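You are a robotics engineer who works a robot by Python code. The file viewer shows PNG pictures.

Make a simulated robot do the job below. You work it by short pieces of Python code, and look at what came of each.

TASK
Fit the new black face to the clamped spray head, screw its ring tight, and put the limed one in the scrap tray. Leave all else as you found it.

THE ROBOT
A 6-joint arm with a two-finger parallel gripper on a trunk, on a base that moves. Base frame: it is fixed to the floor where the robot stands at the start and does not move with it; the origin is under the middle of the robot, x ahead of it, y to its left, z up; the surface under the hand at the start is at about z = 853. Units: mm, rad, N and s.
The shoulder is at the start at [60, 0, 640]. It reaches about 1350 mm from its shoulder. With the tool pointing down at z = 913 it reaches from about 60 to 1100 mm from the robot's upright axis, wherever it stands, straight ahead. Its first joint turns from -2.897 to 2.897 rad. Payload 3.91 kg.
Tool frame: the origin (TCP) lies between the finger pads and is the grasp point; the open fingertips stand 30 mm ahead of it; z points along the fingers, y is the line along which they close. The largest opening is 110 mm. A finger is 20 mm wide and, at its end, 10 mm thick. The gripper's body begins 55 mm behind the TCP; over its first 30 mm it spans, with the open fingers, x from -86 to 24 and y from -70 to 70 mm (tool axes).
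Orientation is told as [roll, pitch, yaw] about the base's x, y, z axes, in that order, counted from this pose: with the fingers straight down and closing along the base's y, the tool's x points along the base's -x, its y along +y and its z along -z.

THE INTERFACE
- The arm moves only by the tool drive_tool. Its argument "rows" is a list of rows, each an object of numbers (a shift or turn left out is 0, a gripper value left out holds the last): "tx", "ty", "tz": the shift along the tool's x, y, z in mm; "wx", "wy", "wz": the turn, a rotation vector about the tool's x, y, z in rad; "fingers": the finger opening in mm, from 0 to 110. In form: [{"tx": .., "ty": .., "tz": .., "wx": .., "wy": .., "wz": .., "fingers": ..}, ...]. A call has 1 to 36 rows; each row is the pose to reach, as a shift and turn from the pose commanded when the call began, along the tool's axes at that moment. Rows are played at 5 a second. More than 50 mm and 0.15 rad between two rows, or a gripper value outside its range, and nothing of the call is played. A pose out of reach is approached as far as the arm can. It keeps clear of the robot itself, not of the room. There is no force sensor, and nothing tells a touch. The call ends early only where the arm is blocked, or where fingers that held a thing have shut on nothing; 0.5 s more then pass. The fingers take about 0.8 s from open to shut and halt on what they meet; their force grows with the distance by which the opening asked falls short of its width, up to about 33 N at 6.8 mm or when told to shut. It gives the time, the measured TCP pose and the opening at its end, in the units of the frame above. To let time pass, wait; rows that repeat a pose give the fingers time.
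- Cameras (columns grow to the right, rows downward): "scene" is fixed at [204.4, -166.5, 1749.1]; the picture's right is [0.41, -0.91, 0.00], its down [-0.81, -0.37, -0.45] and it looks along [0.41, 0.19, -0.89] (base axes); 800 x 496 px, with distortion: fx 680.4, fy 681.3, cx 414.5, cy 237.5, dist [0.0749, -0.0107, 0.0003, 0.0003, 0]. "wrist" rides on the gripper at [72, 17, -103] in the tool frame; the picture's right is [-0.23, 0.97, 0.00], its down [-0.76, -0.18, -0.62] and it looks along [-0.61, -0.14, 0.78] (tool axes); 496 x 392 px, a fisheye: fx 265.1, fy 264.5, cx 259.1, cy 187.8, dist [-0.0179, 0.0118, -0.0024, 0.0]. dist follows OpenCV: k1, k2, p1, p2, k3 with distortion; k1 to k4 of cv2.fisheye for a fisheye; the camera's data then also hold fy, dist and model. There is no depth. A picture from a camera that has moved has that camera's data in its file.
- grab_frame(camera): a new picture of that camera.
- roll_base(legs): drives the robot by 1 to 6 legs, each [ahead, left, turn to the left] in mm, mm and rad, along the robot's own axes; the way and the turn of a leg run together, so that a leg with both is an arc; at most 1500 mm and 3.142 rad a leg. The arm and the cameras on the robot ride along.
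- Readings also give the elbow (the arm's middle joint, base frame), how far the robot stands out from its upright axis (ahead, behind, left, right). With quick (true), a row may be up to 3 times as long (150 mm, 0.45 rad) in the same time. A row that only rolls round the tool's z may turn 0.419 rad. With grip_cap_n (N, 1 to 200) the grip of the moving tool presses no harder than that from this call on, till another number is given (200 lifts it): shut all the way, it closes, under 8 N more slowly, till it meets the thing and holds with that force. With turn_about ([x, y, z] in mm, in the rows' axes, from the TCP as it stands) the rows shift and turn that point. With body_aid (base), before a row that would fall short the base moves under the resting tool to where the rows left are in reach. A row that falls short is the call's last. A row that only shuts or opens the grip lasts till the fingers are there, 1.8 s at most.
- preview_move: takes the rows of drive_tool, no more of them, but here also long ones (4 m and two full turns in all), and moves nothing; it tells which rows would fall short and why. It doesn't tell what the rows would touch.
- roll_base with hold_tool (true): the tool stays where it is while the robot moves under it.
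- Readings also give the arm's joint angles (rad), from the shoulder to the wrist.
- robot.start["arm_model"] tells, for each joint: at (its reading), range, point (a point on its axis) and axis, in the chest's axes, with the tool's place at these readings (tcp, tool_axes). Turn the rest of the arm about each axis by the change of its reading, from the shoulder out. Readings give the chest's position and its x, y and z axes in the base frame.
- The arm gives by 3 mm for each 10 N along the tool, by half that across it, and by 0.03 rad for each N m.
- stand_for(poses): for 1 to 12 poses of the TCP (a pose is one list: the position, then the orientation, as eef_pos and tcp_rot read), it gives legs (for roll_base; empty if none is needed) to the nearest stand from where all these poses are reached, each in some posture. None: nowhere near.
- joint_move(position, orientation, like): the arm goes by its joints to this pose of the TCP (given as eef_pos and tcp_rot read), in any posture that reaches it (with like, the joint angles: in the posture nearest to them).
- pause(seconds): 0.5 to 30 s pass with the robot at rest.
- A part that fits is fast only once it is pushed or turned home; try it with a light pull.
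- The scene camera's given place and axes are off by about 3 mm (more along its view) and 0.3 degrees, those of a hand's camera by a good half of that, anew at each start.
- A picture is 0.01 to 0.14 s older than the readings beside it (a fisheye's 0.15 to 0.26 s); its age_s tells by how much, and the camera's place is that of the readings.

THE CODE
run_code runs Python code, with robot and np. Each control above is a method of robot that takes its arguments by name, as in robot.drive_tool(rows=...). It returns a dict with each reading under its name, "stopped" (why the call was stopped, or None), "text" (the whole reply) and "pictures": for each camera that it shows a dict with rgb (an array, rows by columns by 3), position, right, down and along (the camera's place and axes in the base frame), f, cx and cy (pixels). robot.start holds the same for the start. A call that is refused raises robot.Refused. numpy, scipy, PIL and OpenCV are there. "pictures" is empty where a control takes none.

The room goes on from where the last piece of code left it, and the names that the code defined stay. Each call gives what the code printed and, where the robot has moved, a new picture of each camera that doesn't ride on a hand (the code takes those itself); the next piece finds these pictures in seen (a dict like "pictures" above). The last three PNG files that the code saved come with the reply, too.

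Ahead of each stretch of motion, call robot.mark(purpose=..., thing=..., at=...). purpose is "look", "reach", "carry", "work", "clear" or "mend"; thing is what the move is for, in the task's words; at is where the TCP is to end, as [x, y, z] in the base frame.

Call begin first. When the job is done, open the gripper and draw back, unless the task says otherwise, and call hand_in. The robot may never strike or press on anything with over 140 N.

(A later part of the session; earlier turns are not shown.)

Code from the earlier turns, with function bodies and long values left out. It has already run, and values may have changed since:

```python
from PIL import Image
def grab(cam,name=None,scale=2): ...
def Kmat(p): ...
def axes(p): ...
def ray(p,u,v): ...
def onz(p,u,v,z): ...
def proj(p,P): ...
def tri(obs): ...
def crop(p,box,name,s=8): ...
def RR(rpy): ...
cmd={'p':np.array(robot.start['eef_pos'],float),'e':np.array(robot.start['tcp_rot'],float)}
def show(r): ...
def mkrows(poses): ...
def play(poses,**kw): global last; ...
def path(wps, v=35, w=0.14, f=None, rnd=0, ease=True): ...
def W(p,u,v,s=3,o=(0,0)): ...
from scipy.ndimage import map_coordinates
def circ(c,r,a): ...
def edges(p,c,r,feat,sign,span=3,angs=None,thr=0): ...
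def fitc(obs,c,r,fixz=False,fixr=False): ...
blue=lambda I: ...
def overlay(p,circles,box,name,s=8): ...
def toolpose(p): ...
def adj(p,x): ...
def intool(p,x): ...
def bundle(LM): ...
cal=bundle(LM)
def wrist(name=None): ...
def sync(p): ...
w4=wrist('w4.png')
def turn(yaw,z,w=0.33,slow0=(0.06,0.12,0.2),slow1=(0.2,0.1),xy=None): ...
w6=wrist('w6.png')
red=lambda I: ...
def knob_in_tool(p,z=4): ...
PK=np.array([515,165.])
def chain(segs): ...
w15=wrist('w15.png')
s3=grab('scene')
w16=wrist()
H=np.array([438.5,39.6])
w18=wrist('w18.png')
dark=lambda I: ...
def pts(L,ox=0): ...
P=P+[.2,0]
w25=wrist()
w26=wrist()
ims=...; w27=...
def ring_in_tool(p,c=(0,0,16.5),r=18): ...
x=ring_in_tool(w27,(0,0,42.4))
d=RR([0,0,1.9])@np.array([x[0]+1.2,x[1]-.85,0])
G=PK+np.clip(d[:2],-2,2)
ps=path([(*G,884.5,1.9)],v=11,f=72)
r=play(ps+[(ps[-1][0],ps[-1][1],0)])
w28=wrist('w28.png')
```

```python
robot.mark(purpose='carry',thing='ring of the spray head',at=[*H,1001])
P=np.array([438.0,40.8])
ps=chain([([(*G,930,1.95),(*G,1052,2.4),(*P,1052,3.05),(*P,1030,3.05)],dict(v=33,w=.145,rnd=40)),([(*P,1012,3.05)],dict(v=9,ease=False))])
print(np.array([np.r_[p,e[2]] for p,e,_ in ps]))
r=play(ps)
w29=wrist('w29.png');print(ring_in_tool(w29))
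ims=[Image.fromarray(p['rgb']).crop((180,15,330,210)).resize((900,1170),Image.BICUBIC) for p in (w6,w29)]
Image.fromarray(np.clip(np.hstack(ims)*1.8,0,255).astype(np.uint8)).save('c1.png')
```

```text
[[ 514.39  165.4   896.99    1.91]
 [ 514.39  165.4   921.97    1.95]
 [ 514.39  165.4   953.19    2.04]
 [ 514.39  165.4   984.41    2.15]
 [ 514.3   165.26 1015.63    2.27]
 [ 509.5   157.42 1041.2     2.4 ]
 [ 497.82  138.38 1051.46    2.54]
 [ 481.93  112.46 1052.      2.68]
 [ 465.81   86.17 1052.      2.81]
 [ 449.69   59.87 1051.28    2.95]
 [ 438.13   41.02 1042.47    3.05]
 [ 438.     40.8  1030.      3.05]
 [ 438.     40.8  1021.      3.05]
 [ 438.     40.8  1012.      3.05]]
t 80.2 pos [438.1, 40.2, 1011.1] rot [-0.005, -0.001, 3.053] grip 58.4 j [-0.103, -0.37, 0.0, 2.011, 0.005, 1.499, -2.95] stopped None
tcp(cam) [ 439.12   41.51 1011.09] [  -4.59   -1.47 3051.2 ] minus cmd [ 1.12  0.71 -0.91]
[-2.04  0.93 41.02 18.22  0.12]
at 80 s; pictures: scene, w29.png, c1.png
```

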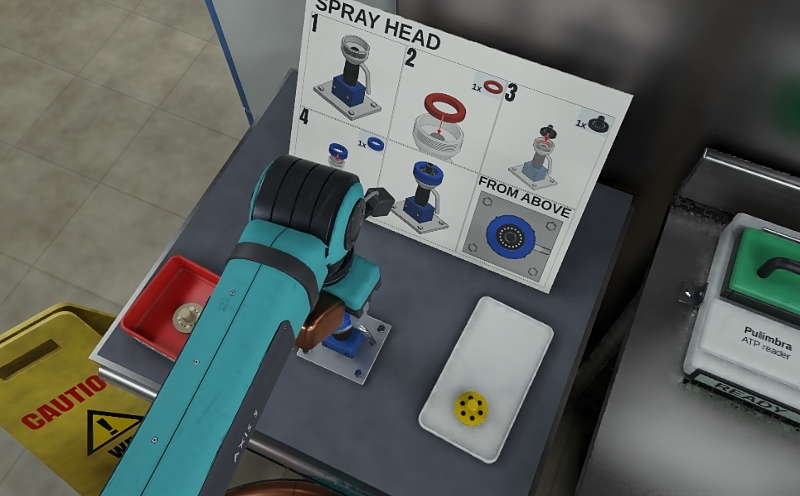

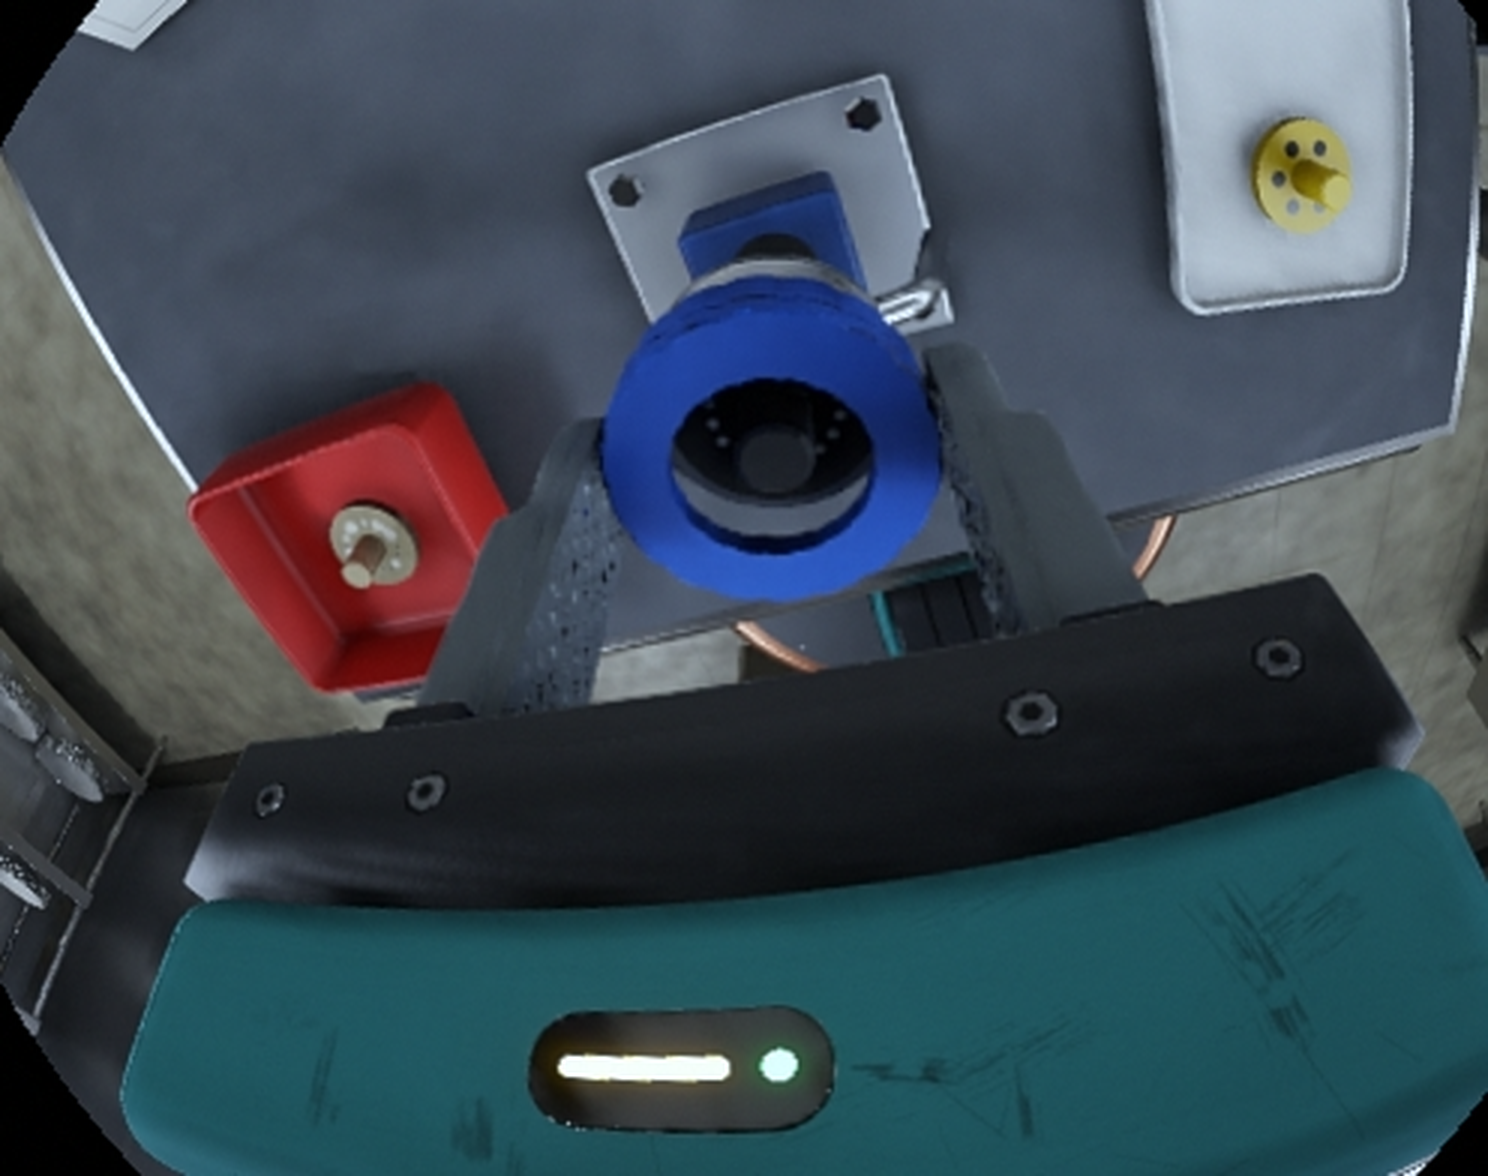

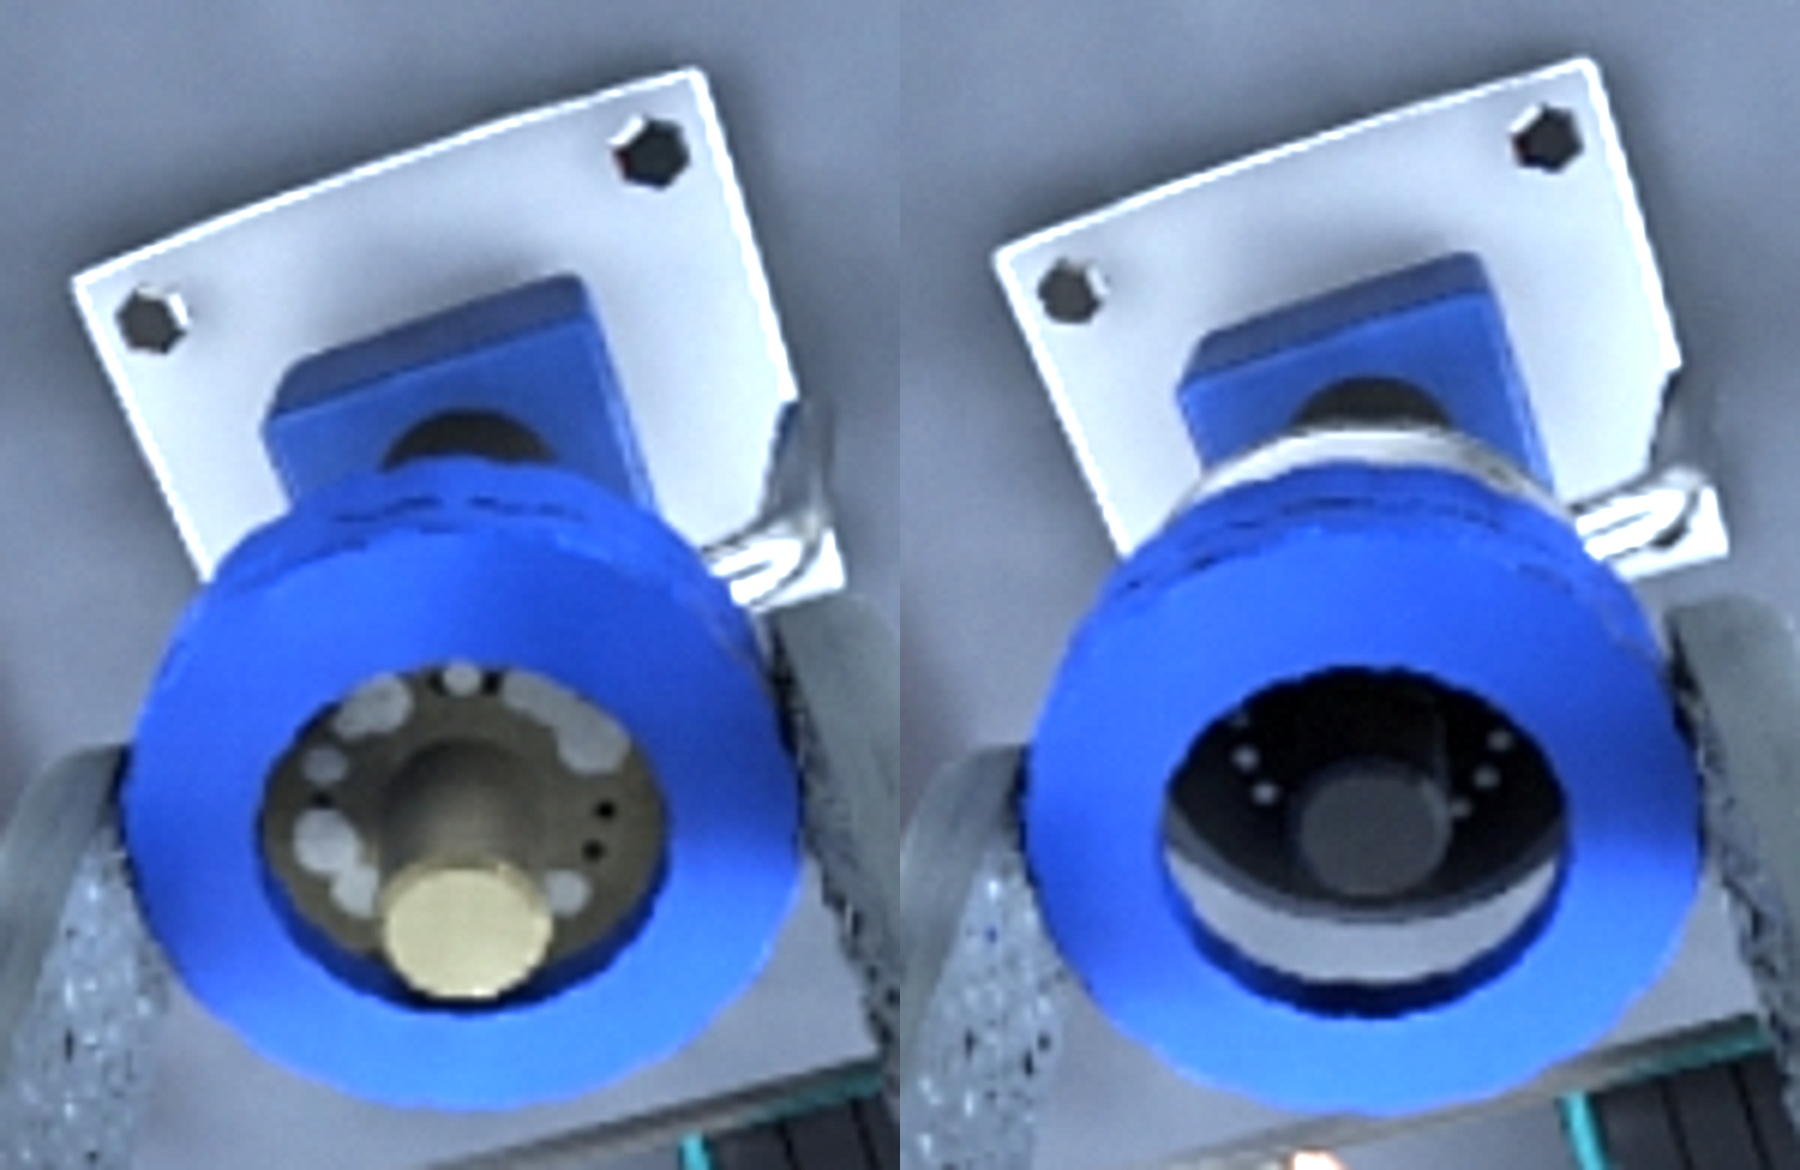

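```python
q=intool(w29,cal)
def pts6(L): return (np.array(L,float)-[900,0])/6+[180,15]-.5
k=onz(q,*pts6([(1372,830)])[0],18.1);print(k)
x,e=fitc([(q,pts6([(1237,718),(1246,757),(1265,793),(1461,808),(1486,777),(1500,739)]))],[0,0,35.6],12.65,fixz=True,fixr=True);print(x,e)
off=(k[:2]+x[:2])/2-[-2.06,.9];d=RR([0,0,3.05])@np.r_[off,0];print(off,d)
P2=P+np.clip(d[:2],-1.5,1.5)
robot.mark(purpose='carry',thing='ring of the spray head',at=[*P2,1000])
r=play([([*P2,z],[0,0,3.05],None) for z in (1009,1006,1003,1000.5,998)])
w30=wrist('w30.png');print(ring_in_tool(w30))
```

```text
[-0.65  1.87 18.1 ]
[ 0.38  1.89 35.6  12.65] 0.08819651877722201
[1.93 0.98] [ 1.83 -1.15  0.  ]
t 81.4 pos [438.0, 39.9, 1000.6] rot [-0.002, 0.0, 3.05] grip 58.3 j [-0.103, -0.367, 0.0, 2.028, 0.0, 1.478, -2.948] stopped None
tcp(cam) [ 439.94   39.76 1001.38] [   1.35   -0.02 3050.19] minus cmd [0.44 0.12 3.38]
[-2.53  0.78 16.5  18.48  0.16]
at 81 s; pictures: scene, w30.png
```

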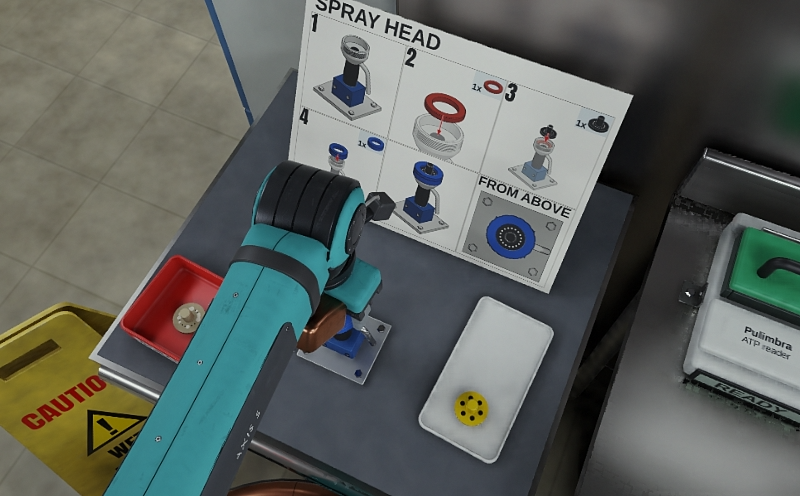

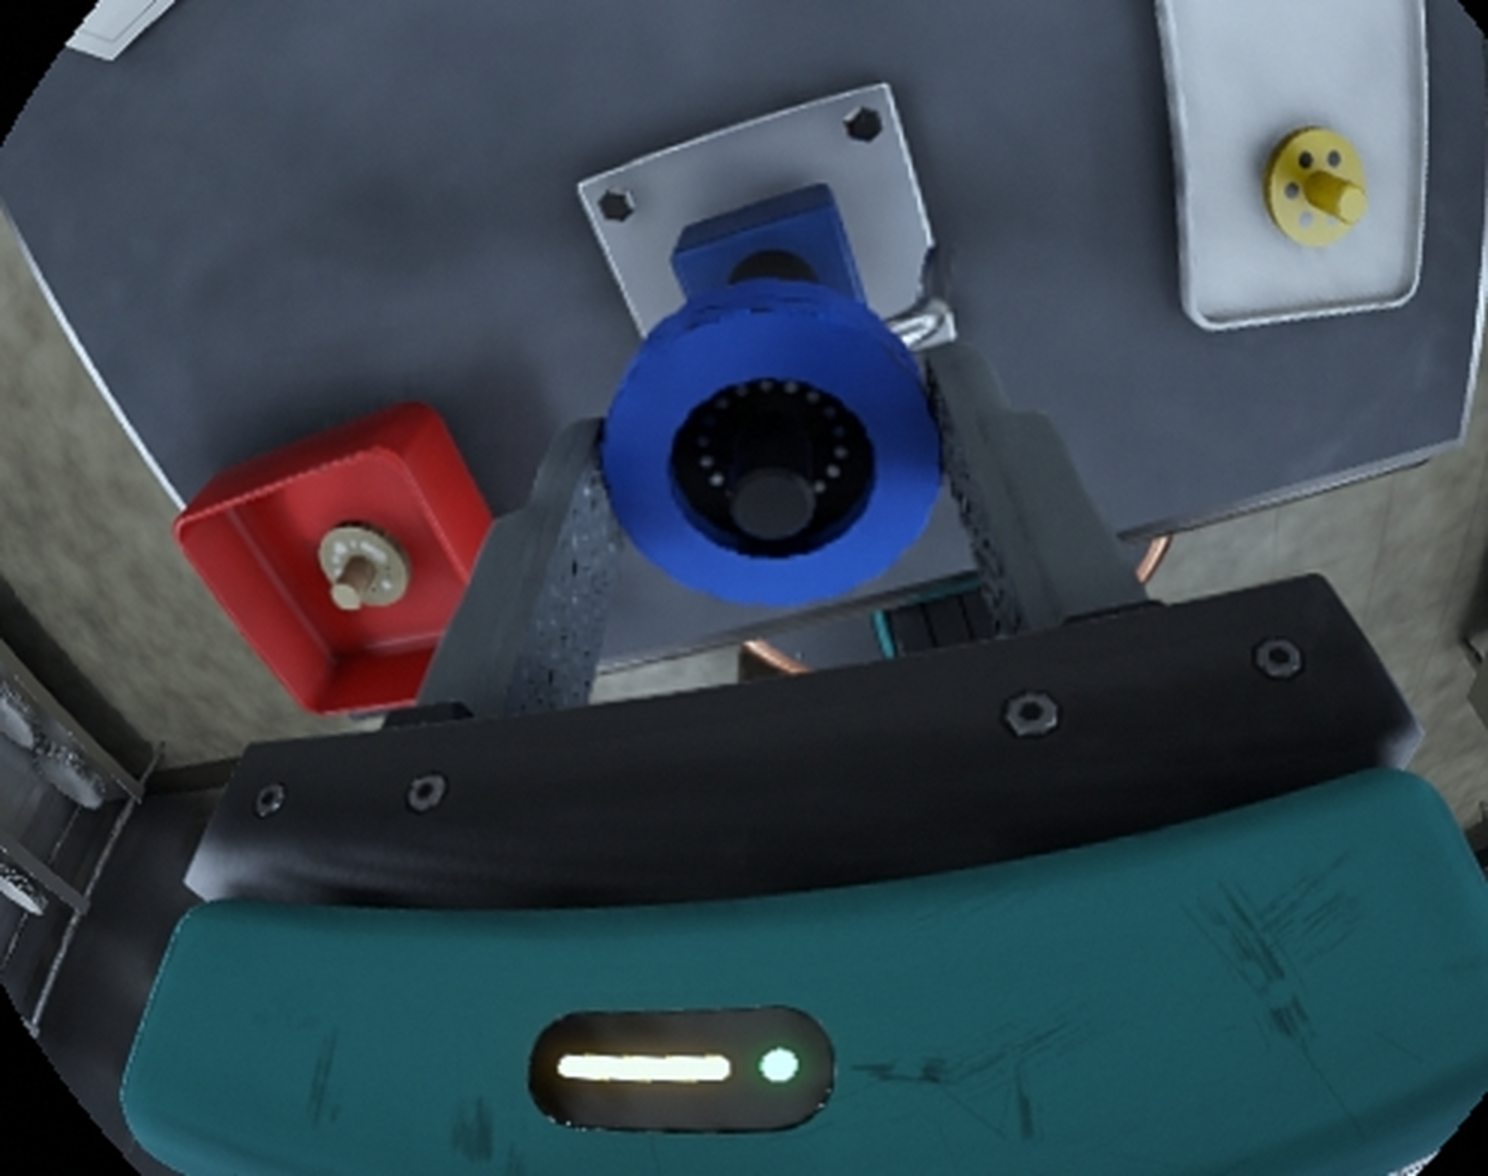

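```python
H=np.array([438.4,39.7])
def orbit(ps,a): return [(np.r_[np.array(p[:2])-(RR(e)@[a,0,0])[:2],p[2]],e,f) for p,e,f in ps]
robot.mark(purpose='work',thing='ring of the spray head',at=[*H,998])
r=play(orbit(turn(-2.8,996.5,w=.3,slow0=(.08,.14,.2,.25)),-1.1))
w31=wrist('w31.png');print(ring_in_tool(w31))
ims=[Image.fromarray(p['rgb']).crop((195,75,320,205)).resize((625,650),Image.BICUBIC) for p in (w4,w30,w31)]
Image.fromarray(np.clip(np.hstack(ims)*1.8,0,255).astype(np.uint8)).save('c1.png')
```

```text
t 86.6 pos [438.7, 39.0, 999.0] rot [-0.005, -0.001, -2.798] grip 58.6 j [-0.101, -0.367, 0.0, 2.03, 0.005, 1.477, 2.897] stopped None
tcp(cam) [440.13  41.05 999.21] [   -2.94     0.53 -2797.91] minus cmd [0.7  0.98 2.71]
[-2.6   0.84 16.5  18.25  0.09]
at 87 s; pictures: scene, w31.png, c1.png
```

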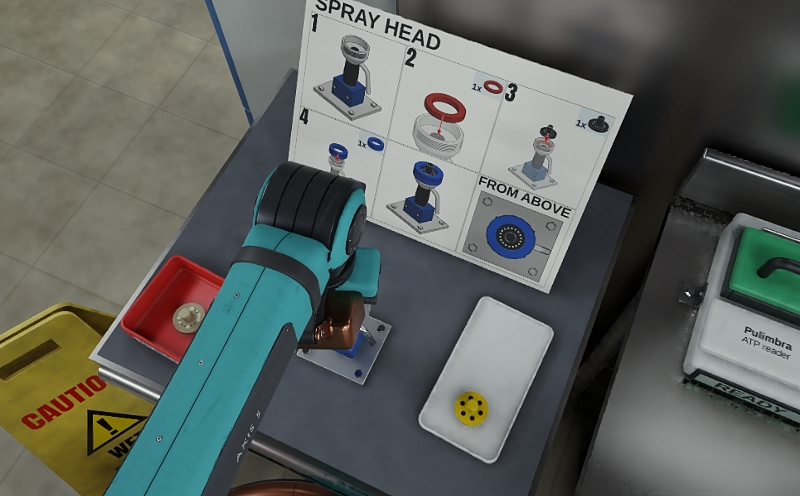

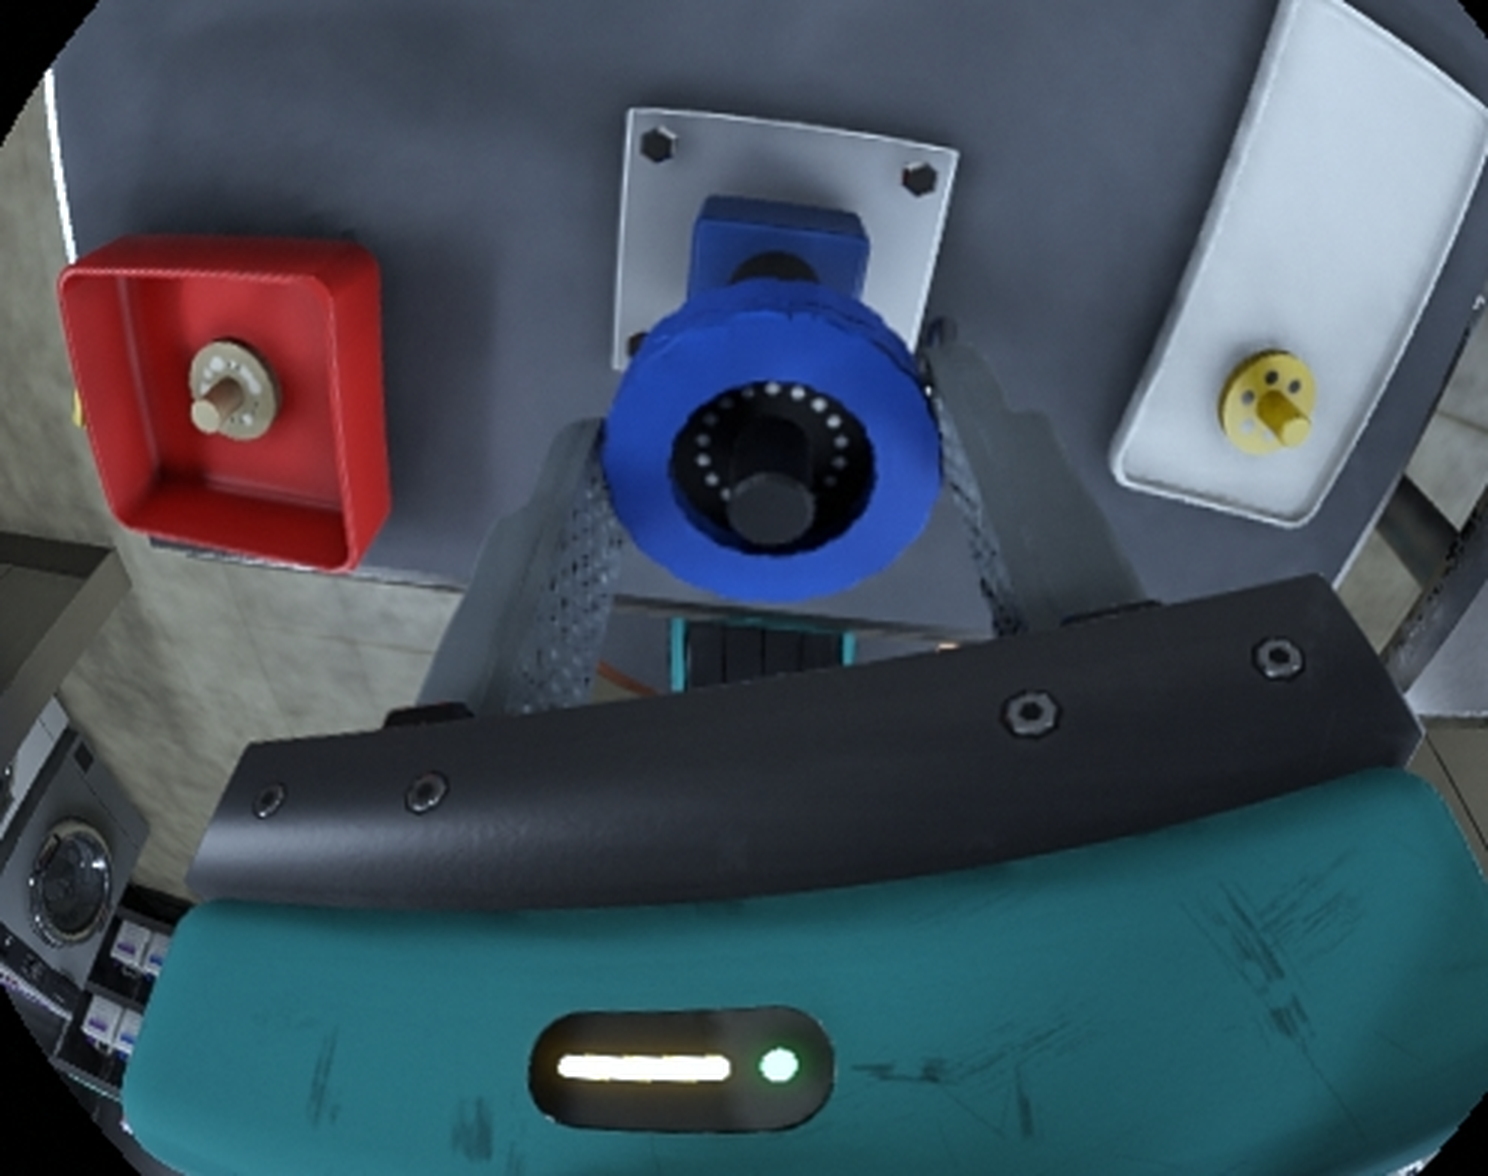

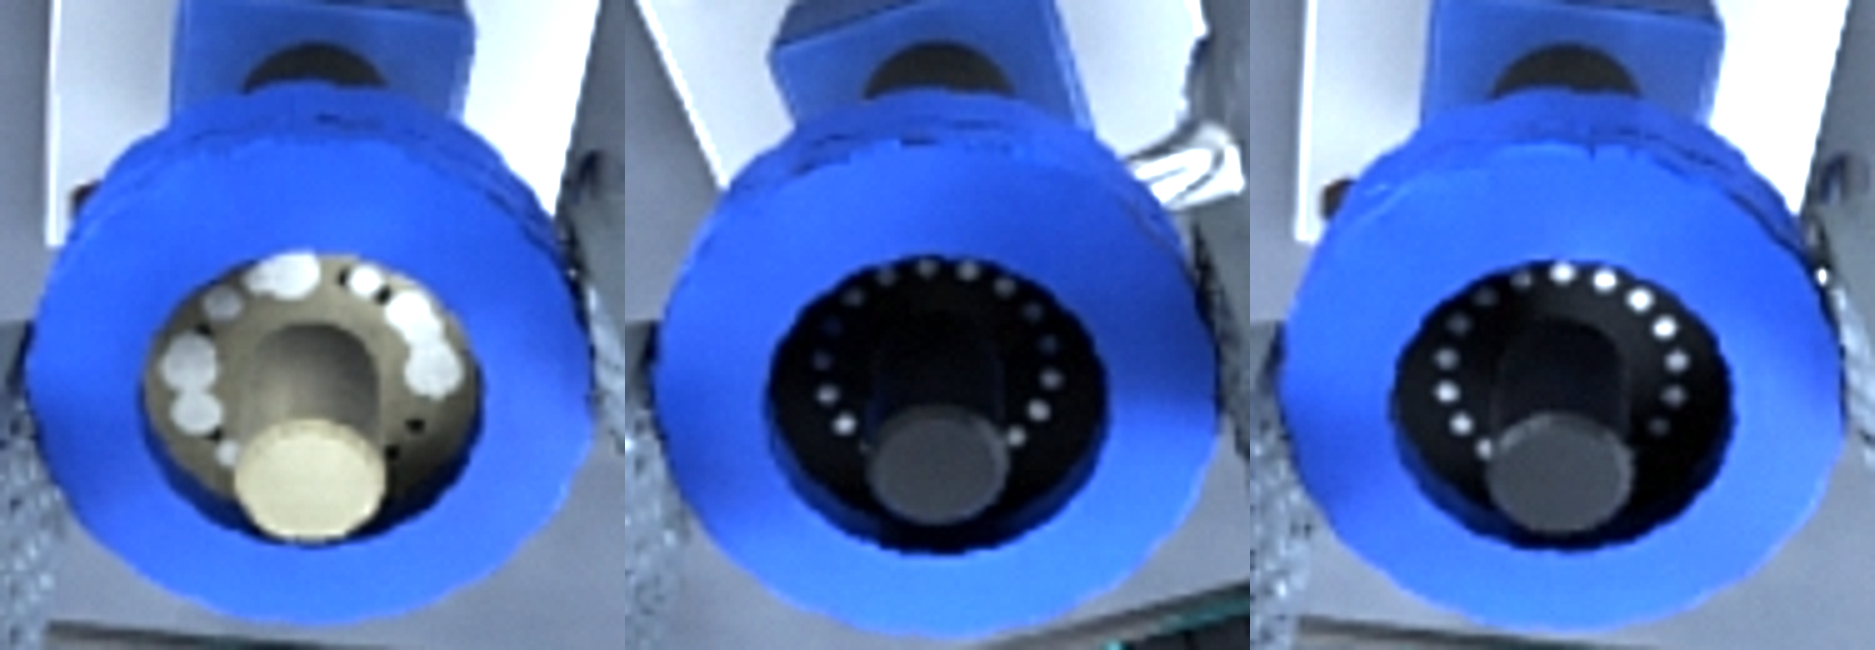

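```python
def regrip(z,yaw=3.05):
    robot.mark(purpose='reach',thing='ring of the spray head',at=[*H,z])
    y=cmd['e'][2]
    r=play([([*H,z],[0,0,y],76)])
    assert r['grip_width']>70
    r=play(turn(yaw,z,w=.41,slow0=(.25,),slow1=(.25,)));assert not r['stopped']
regrip(999)
robot.mark(purpose='work',thing='ring of the spray head',at=[*H,997])
r=play([([*H,999],[0,0,3.05],0)]+turn(-2.8,997,slow0=(.12,.22)))
w32=wrist();print(ring_in_tool(w32))
ims=[Image.fromarray(p['rgb']).crop((195,75,320,205)).resize((625,650),Image.BICUBIC) for p in (w4,w31,w32)]
Image.fromarray(np.clip(np.hstack(ims)*1.8,0,255).astype(np.uint8)).save('c1.png')
```

```text
t 87.4 pos [438.6, 38.8, 999.3] rot [-0.005, -0.002, -2.798] grip 76.4 j [-0.101, -0.368, 0.0, 2.033, 0.003, 1.475, 2.899] stopped None
t 91.2 pos [438.3, 39.0, 997.8] rot [-0.001, -0.005, 3.05] grip 76.4 j [-0.101, -0.368, 0.0, 2.033, 0.002, 1.478, -2.946] stopped None
t 96.4 pos [437.7, 39.7, 996.8] rot [-0.004, 0.002, -2.804] grip 58.0 j [-0.099, -0.37, 0.0, 2.037, 0.005, 1.471, 2.904] stopped None
tcp(cam) [439.12  39.79 997.94] [   -2.68    -1.31 -2803.71] minus cmd [0.72 0.09 0.94]
[-2.43  0.63 16.5  18.46  0.08]
at 96 s; pictures: scene, c1.png
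```

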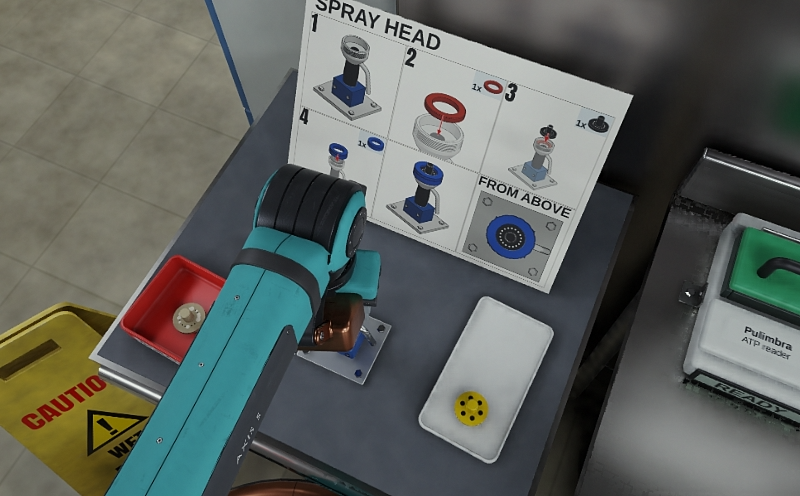

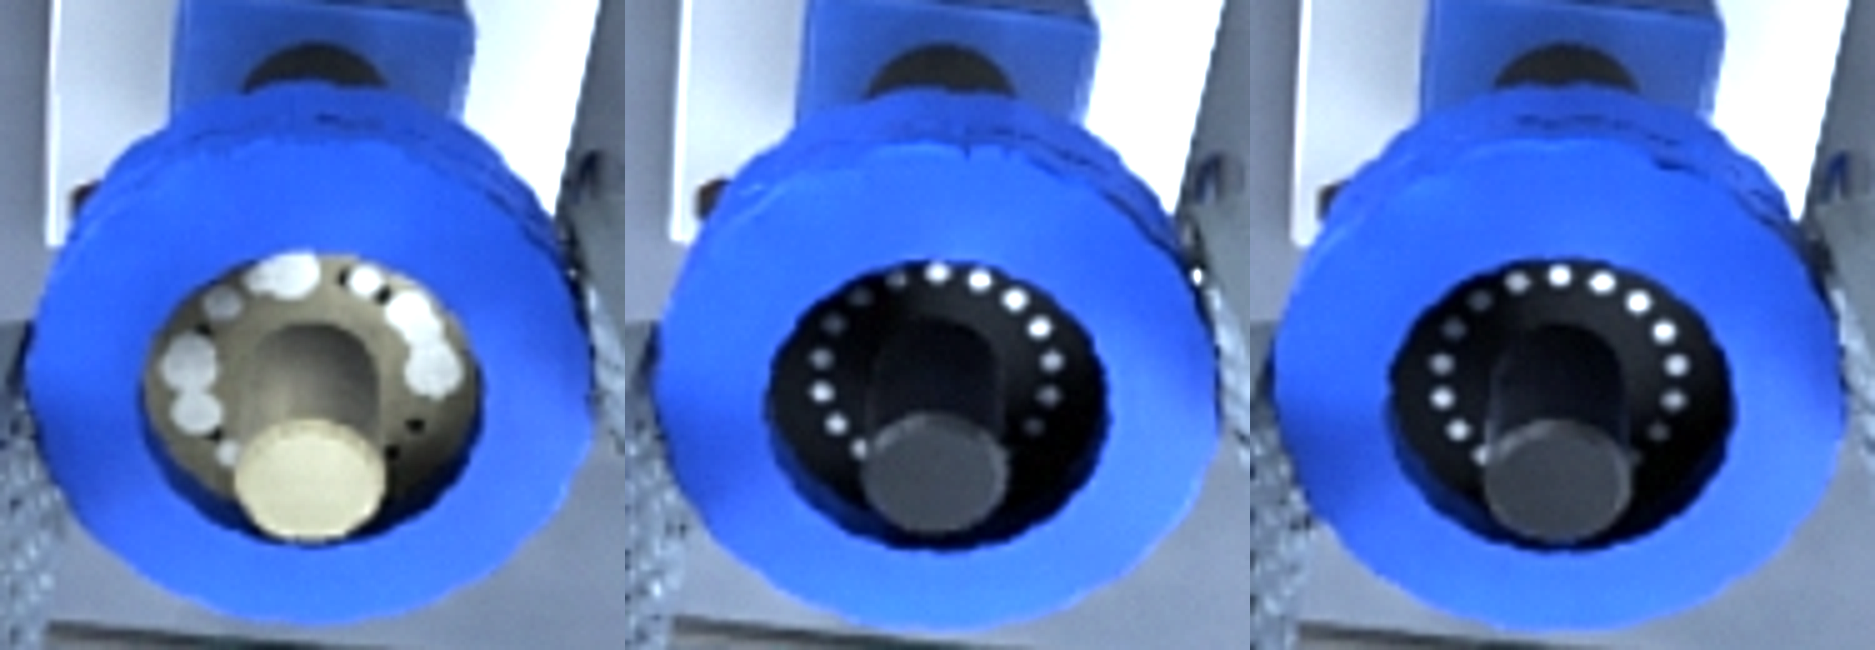

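```python
regrip(997.7)
robot.mark(purpose='work',thing='ring of the spray head',at=[*H,996])
r=play([([*H,997.7],[0,0,3.05],0)]+turn(-2.8,995.8,slow0=(.12,.22),slow1=(.25,.2,.15,.1)))
w33=wrist();print(ring_in_tool(w33))
ims=[Image.fromarray(p['rgb']).crop((195,75,320,205)).resize((625,650),Image.BICUBIC) for p in (w4,w32,w33)]
Image.fromarray(np.clip(np.hstack(ims)*1.8,0,255).astype(np.uint8)).save('c1.png')
```

```text
t 97.0 pos [439.0, 37.9, 998.2] rot [-0.003, 0.003, -2.801] grip 76.1 j [-0.098, -0.368, 0.0, 2.033, 0.003, 1.475, 2.896] stopped None
t 100.8 pos [437.5, 39.9, 997.7] rot [-0.001, -0.004, 3.047] grip 76.1 j [-0.101, -0.368, 0.0, 2.033, 0.002, 1.478, -2.946] stopped None
t 106.0 pos [438.4, 38.3, 996.0] rot [-0.006, -0.003, -2.799] grip 57.9 j [-0.101, -0.367, 0.0, 2.037, 0.003, 1.475, 2.897] stopped None
tcp(cam) [440.19  40.94 996.37] [   -3.05    -3.   -2798.01] minus cmd [1.79 1.24 0.57]
[-2.21  0.72 16.5  18.32  0.1 ]
at 106 s; pictures: scene, c1.png
```

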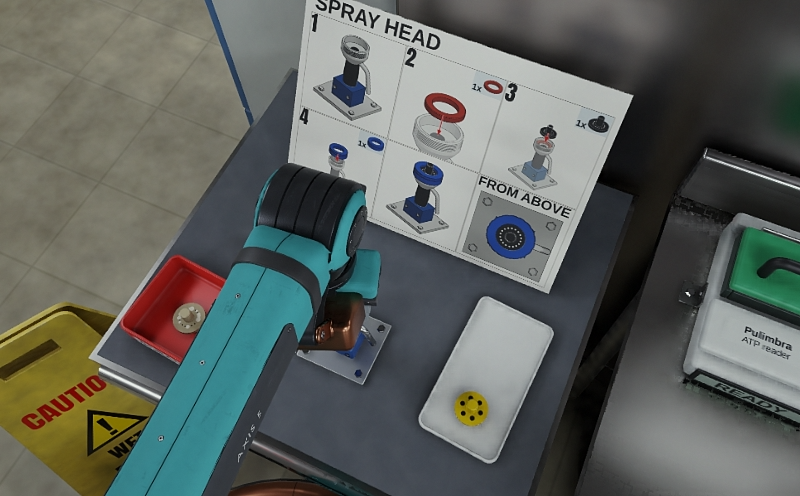

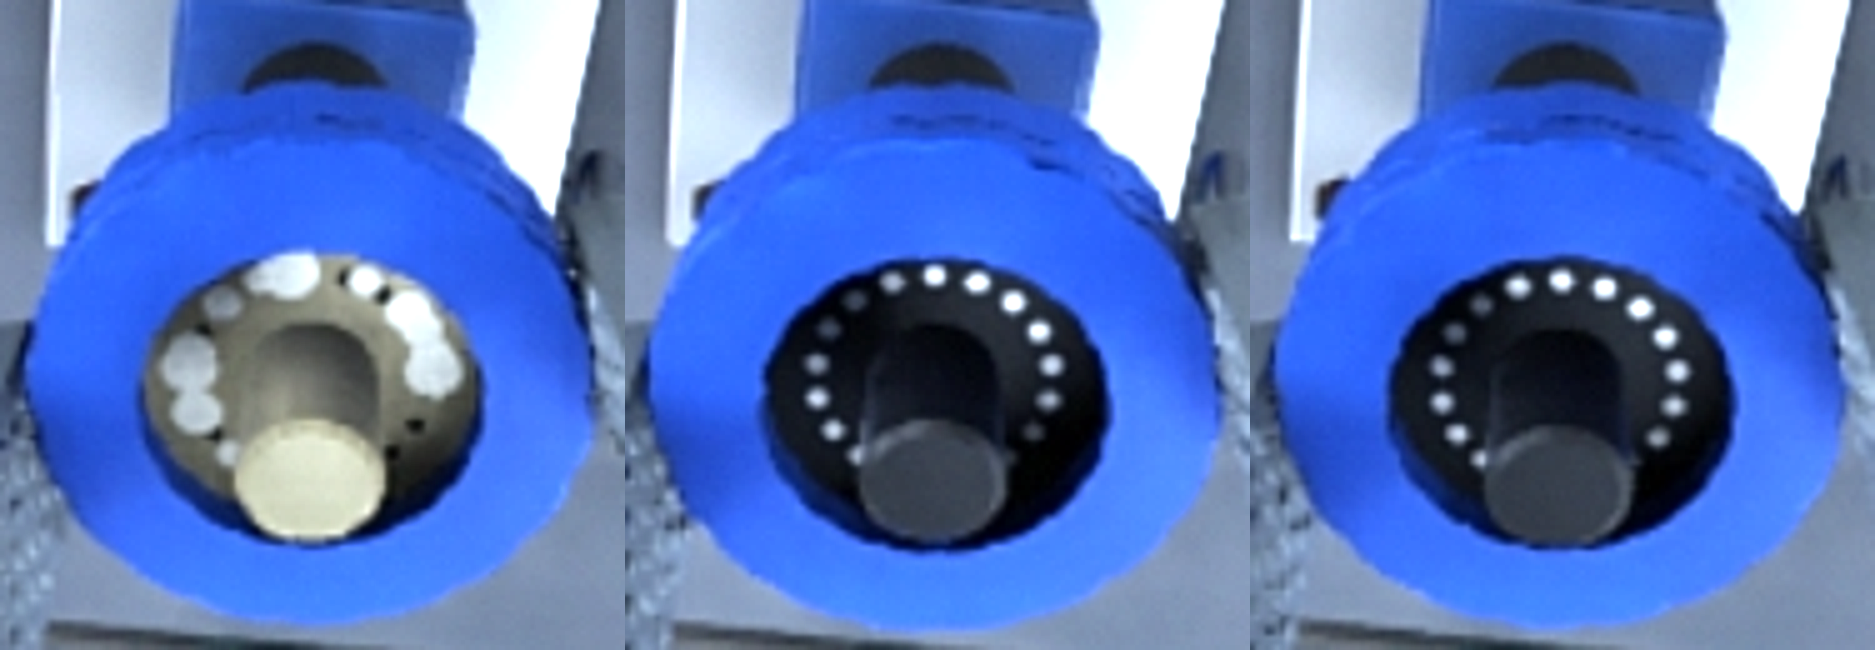

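```python
regrip(996.3,1.0)
robot.mark(purpose='work',thing='ring of the spray head',at=[*H,996])
r=play([([*H,996.3],[0,0,1.0],0)])
ws=[grab('wrist')]
for y in (0.0,-0.7,-1.4,-2.1):
    r=play(turn(y,995.8,w=.18,slow0=(.1,),slow1=(.1,)))
    ws.append(wrist());lag=r['tcp_rot'][2]-y;print('lag',lag)
    if r['stopped'] or lag>.015: break
ims=[Image.fromarray(p['rgb']).crop((195,75,320,205)).resize((625,650),Image.BICUBIC) for p in ws[-3:]]
Image.fromarray(np.clip(np.hstack(ims)*1.5,0,255).astype(np.uint8)).save('c1.png')
```

```text
t 106.5 pos [438.9, 38.2, 995.7] rot [-0.006, -0.003, -2.801] grip 75.7 j [-0.098, -0.367, 0.0, 2.035, 0.003, 1.477, 2.897] stopped None
t 109.3 pos [438.0, 39.1, 995.2] rot [-0.003, 0.003, 0.999] grip 75.7 j [-0.106, -0.37, 0.0, 2.04, -0.003, 1.47, -0.894] stopped None
t 110.4 pos [437.7, 39.0, 995.2] rot [-0.001, 0.003, 0.999] grip 58.0 j [-0.105, -0.37, 0.0, 2.039, -0.002, 1.471, -0.895] stopped None
t 112.3 pos [437.7, 39.1, 995.0] rot [-0.002, 0.003, 0.005] grip 58.0 j [-0.105, -0.368, 0.0, 2.039, -0.002, 1.473, 0.098] stopped None
tcp(cam) [437.76  40.12 995.18] [0.31 1.53 6.83] minus cmd [-0.64  0.42 -0.62]
lag 0.005
t 114.4 pos [435.9, 38.8, 996.6] rot [-0.002, 0.0, -0.67] grip 58.0 j [-0.106, -0.37, 0.0, 2.039, 0.0, 1.475, 0.777] stopped None
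tcp(cam) [438.08  41.41 996.41] [  -3.07    0.6  -670.88] minus cmd [-0.32  1.71  0.61]
lag 0.029999999999999916
at 114 s; pictures: scene, c1.png
```

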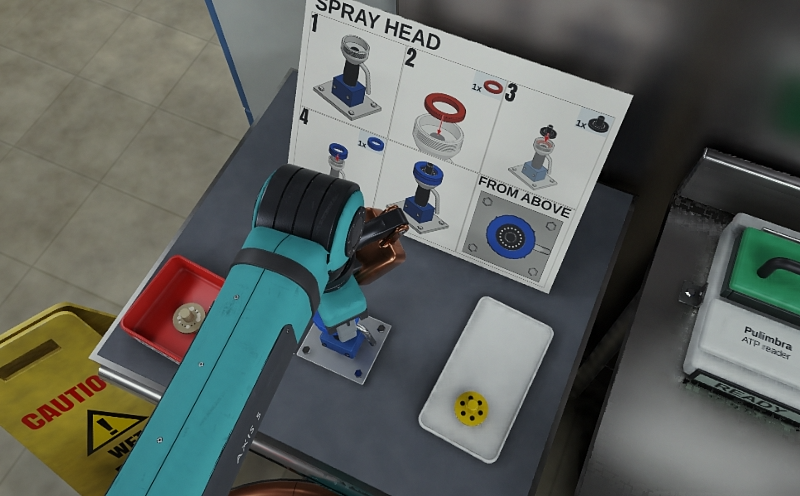

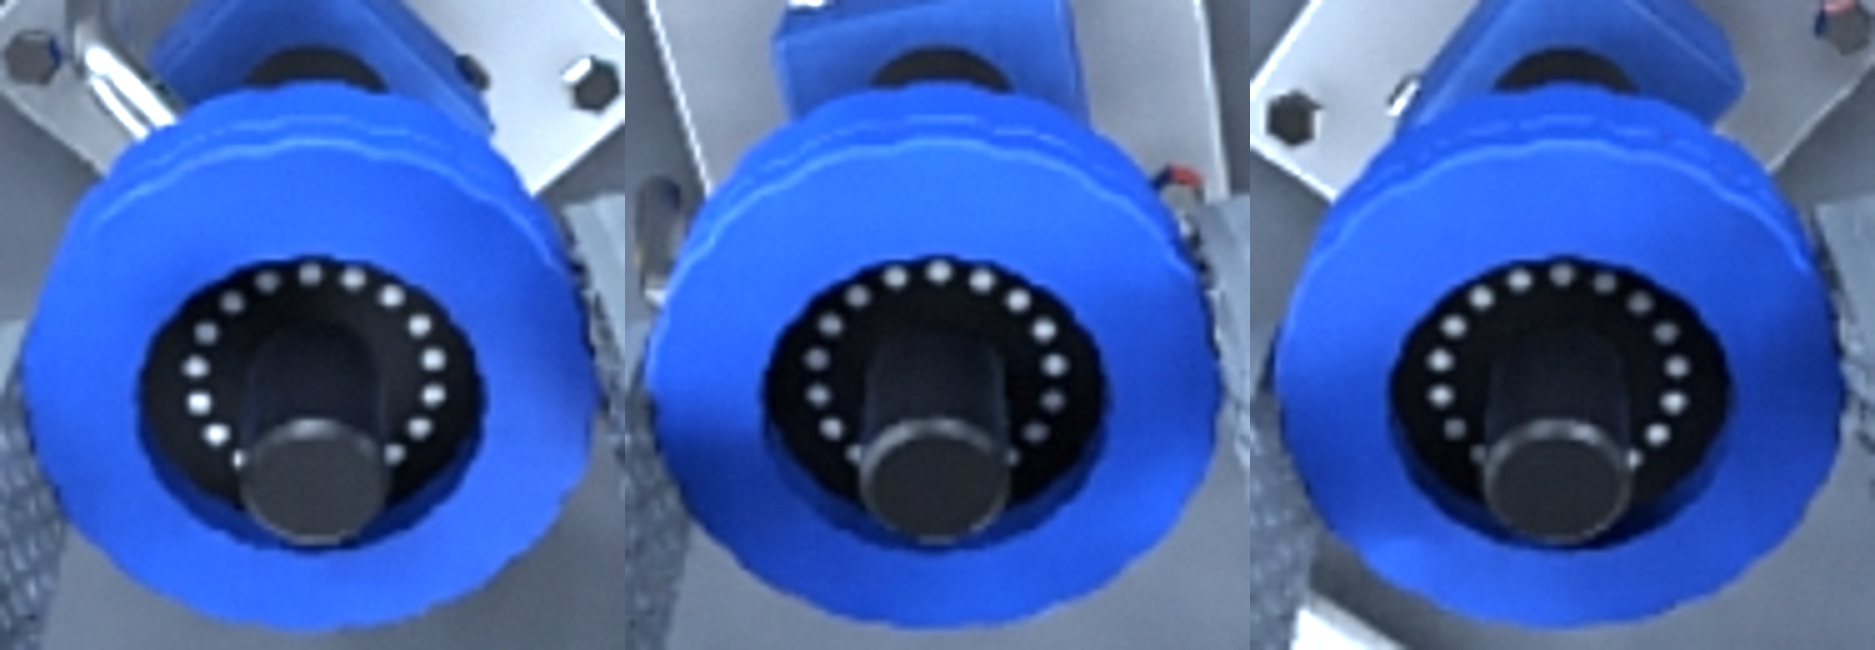

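```python
def unwrap(p):
    q=intool(p,cal);c=ring_in_tool(p);A=np.radians(np.arange(-70,100,.125));rs=np.arange(38,25,-.1)
    AA,Rr=np.meshgrid(A,rs);uv=proj(q,np.c_[c[0]+(Rr*np.cos(AA)).ravel(),c[1]+(Rr*np.sin(AA)).ravel(),np.full(AA.size,16.5)])
    g=map_coordinates(p['rgb'][...,1].astype(float),[uv[:,1],uv[:,0]],order=3).reshape(AA.shape)
    return np.clip((g-30)*3.5,0,255).astype(np.uint8)
robot.mark(purpose='work',thing='ring of the spray head',at=[*H,996])
r=play([([*H,995.8],[0,0,y],None) for y in (-.78,-.88,-.98,-1.06)])
ws.append(wrist());print('lag',r['tcp_rot'][2]+1.06)
Image.fromarray(np.vstack([unwrap(p) for p in ws])).save('c1.png')
```

```text
t 116.3 pos [438.2, 39.2, 996.8] rot [-0.002, 0.006, -1.026] grip 57.6 j [-0.099, -0.368, 0.0, 2.035, 0.003, 1.475, 1.126] stopped None
tcp(cam) [438.11  39.   997.32] [   -0.46     2.67 -1027.17] minus cmd [-0.29 -0.7   1.52]
lag 0.03400000000000003
at 116 s; pictures: scene, c1.png
```

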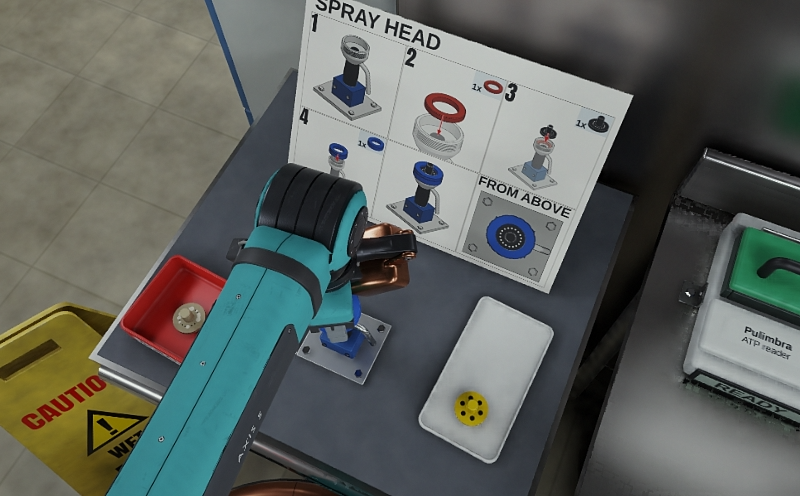

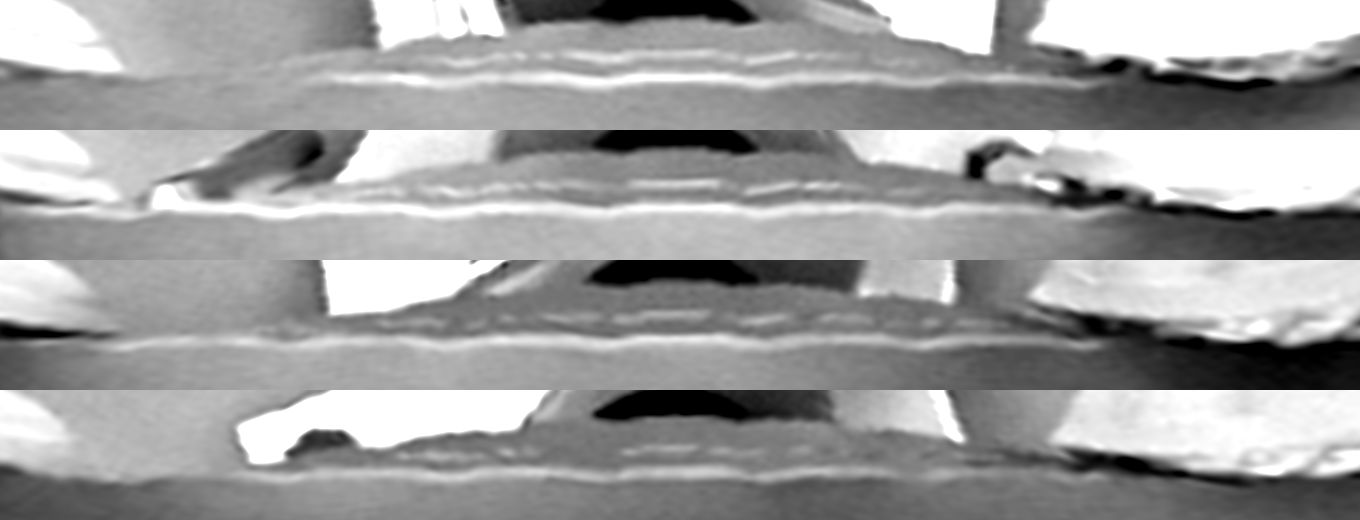

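```python
robot.mark(purpose='work',thing='ring of the spray head',at=[*H,996])
r=play([([*H,995.8],[0,0,y],None) for y in (-1.14,-1.22)])
ws.append(wrist('w34.png'));print('lag',r['tcp_rot'][2]+1.22)
Image.fromarray(np.vstack([unwrap(p) for p in ws])).save('c1.png')
```

```text
t 117.2 pos [438.0, 39.3, 996.3] rot [-0.001, 0.002, -1.198] grip 58.9 j [-0.101, -0.368, 0.0, 2.037, 0.002, 1.475, 1.3] stopped None
tcp(cam) [438.4   38.95 997.19] [   -1.2      0.49 -1198.76] minus cmd [ 0.   -0.75  1.39]
lag 0.02200000000000002
at 117 s; pictures: scene, w34.png, c1.png
```

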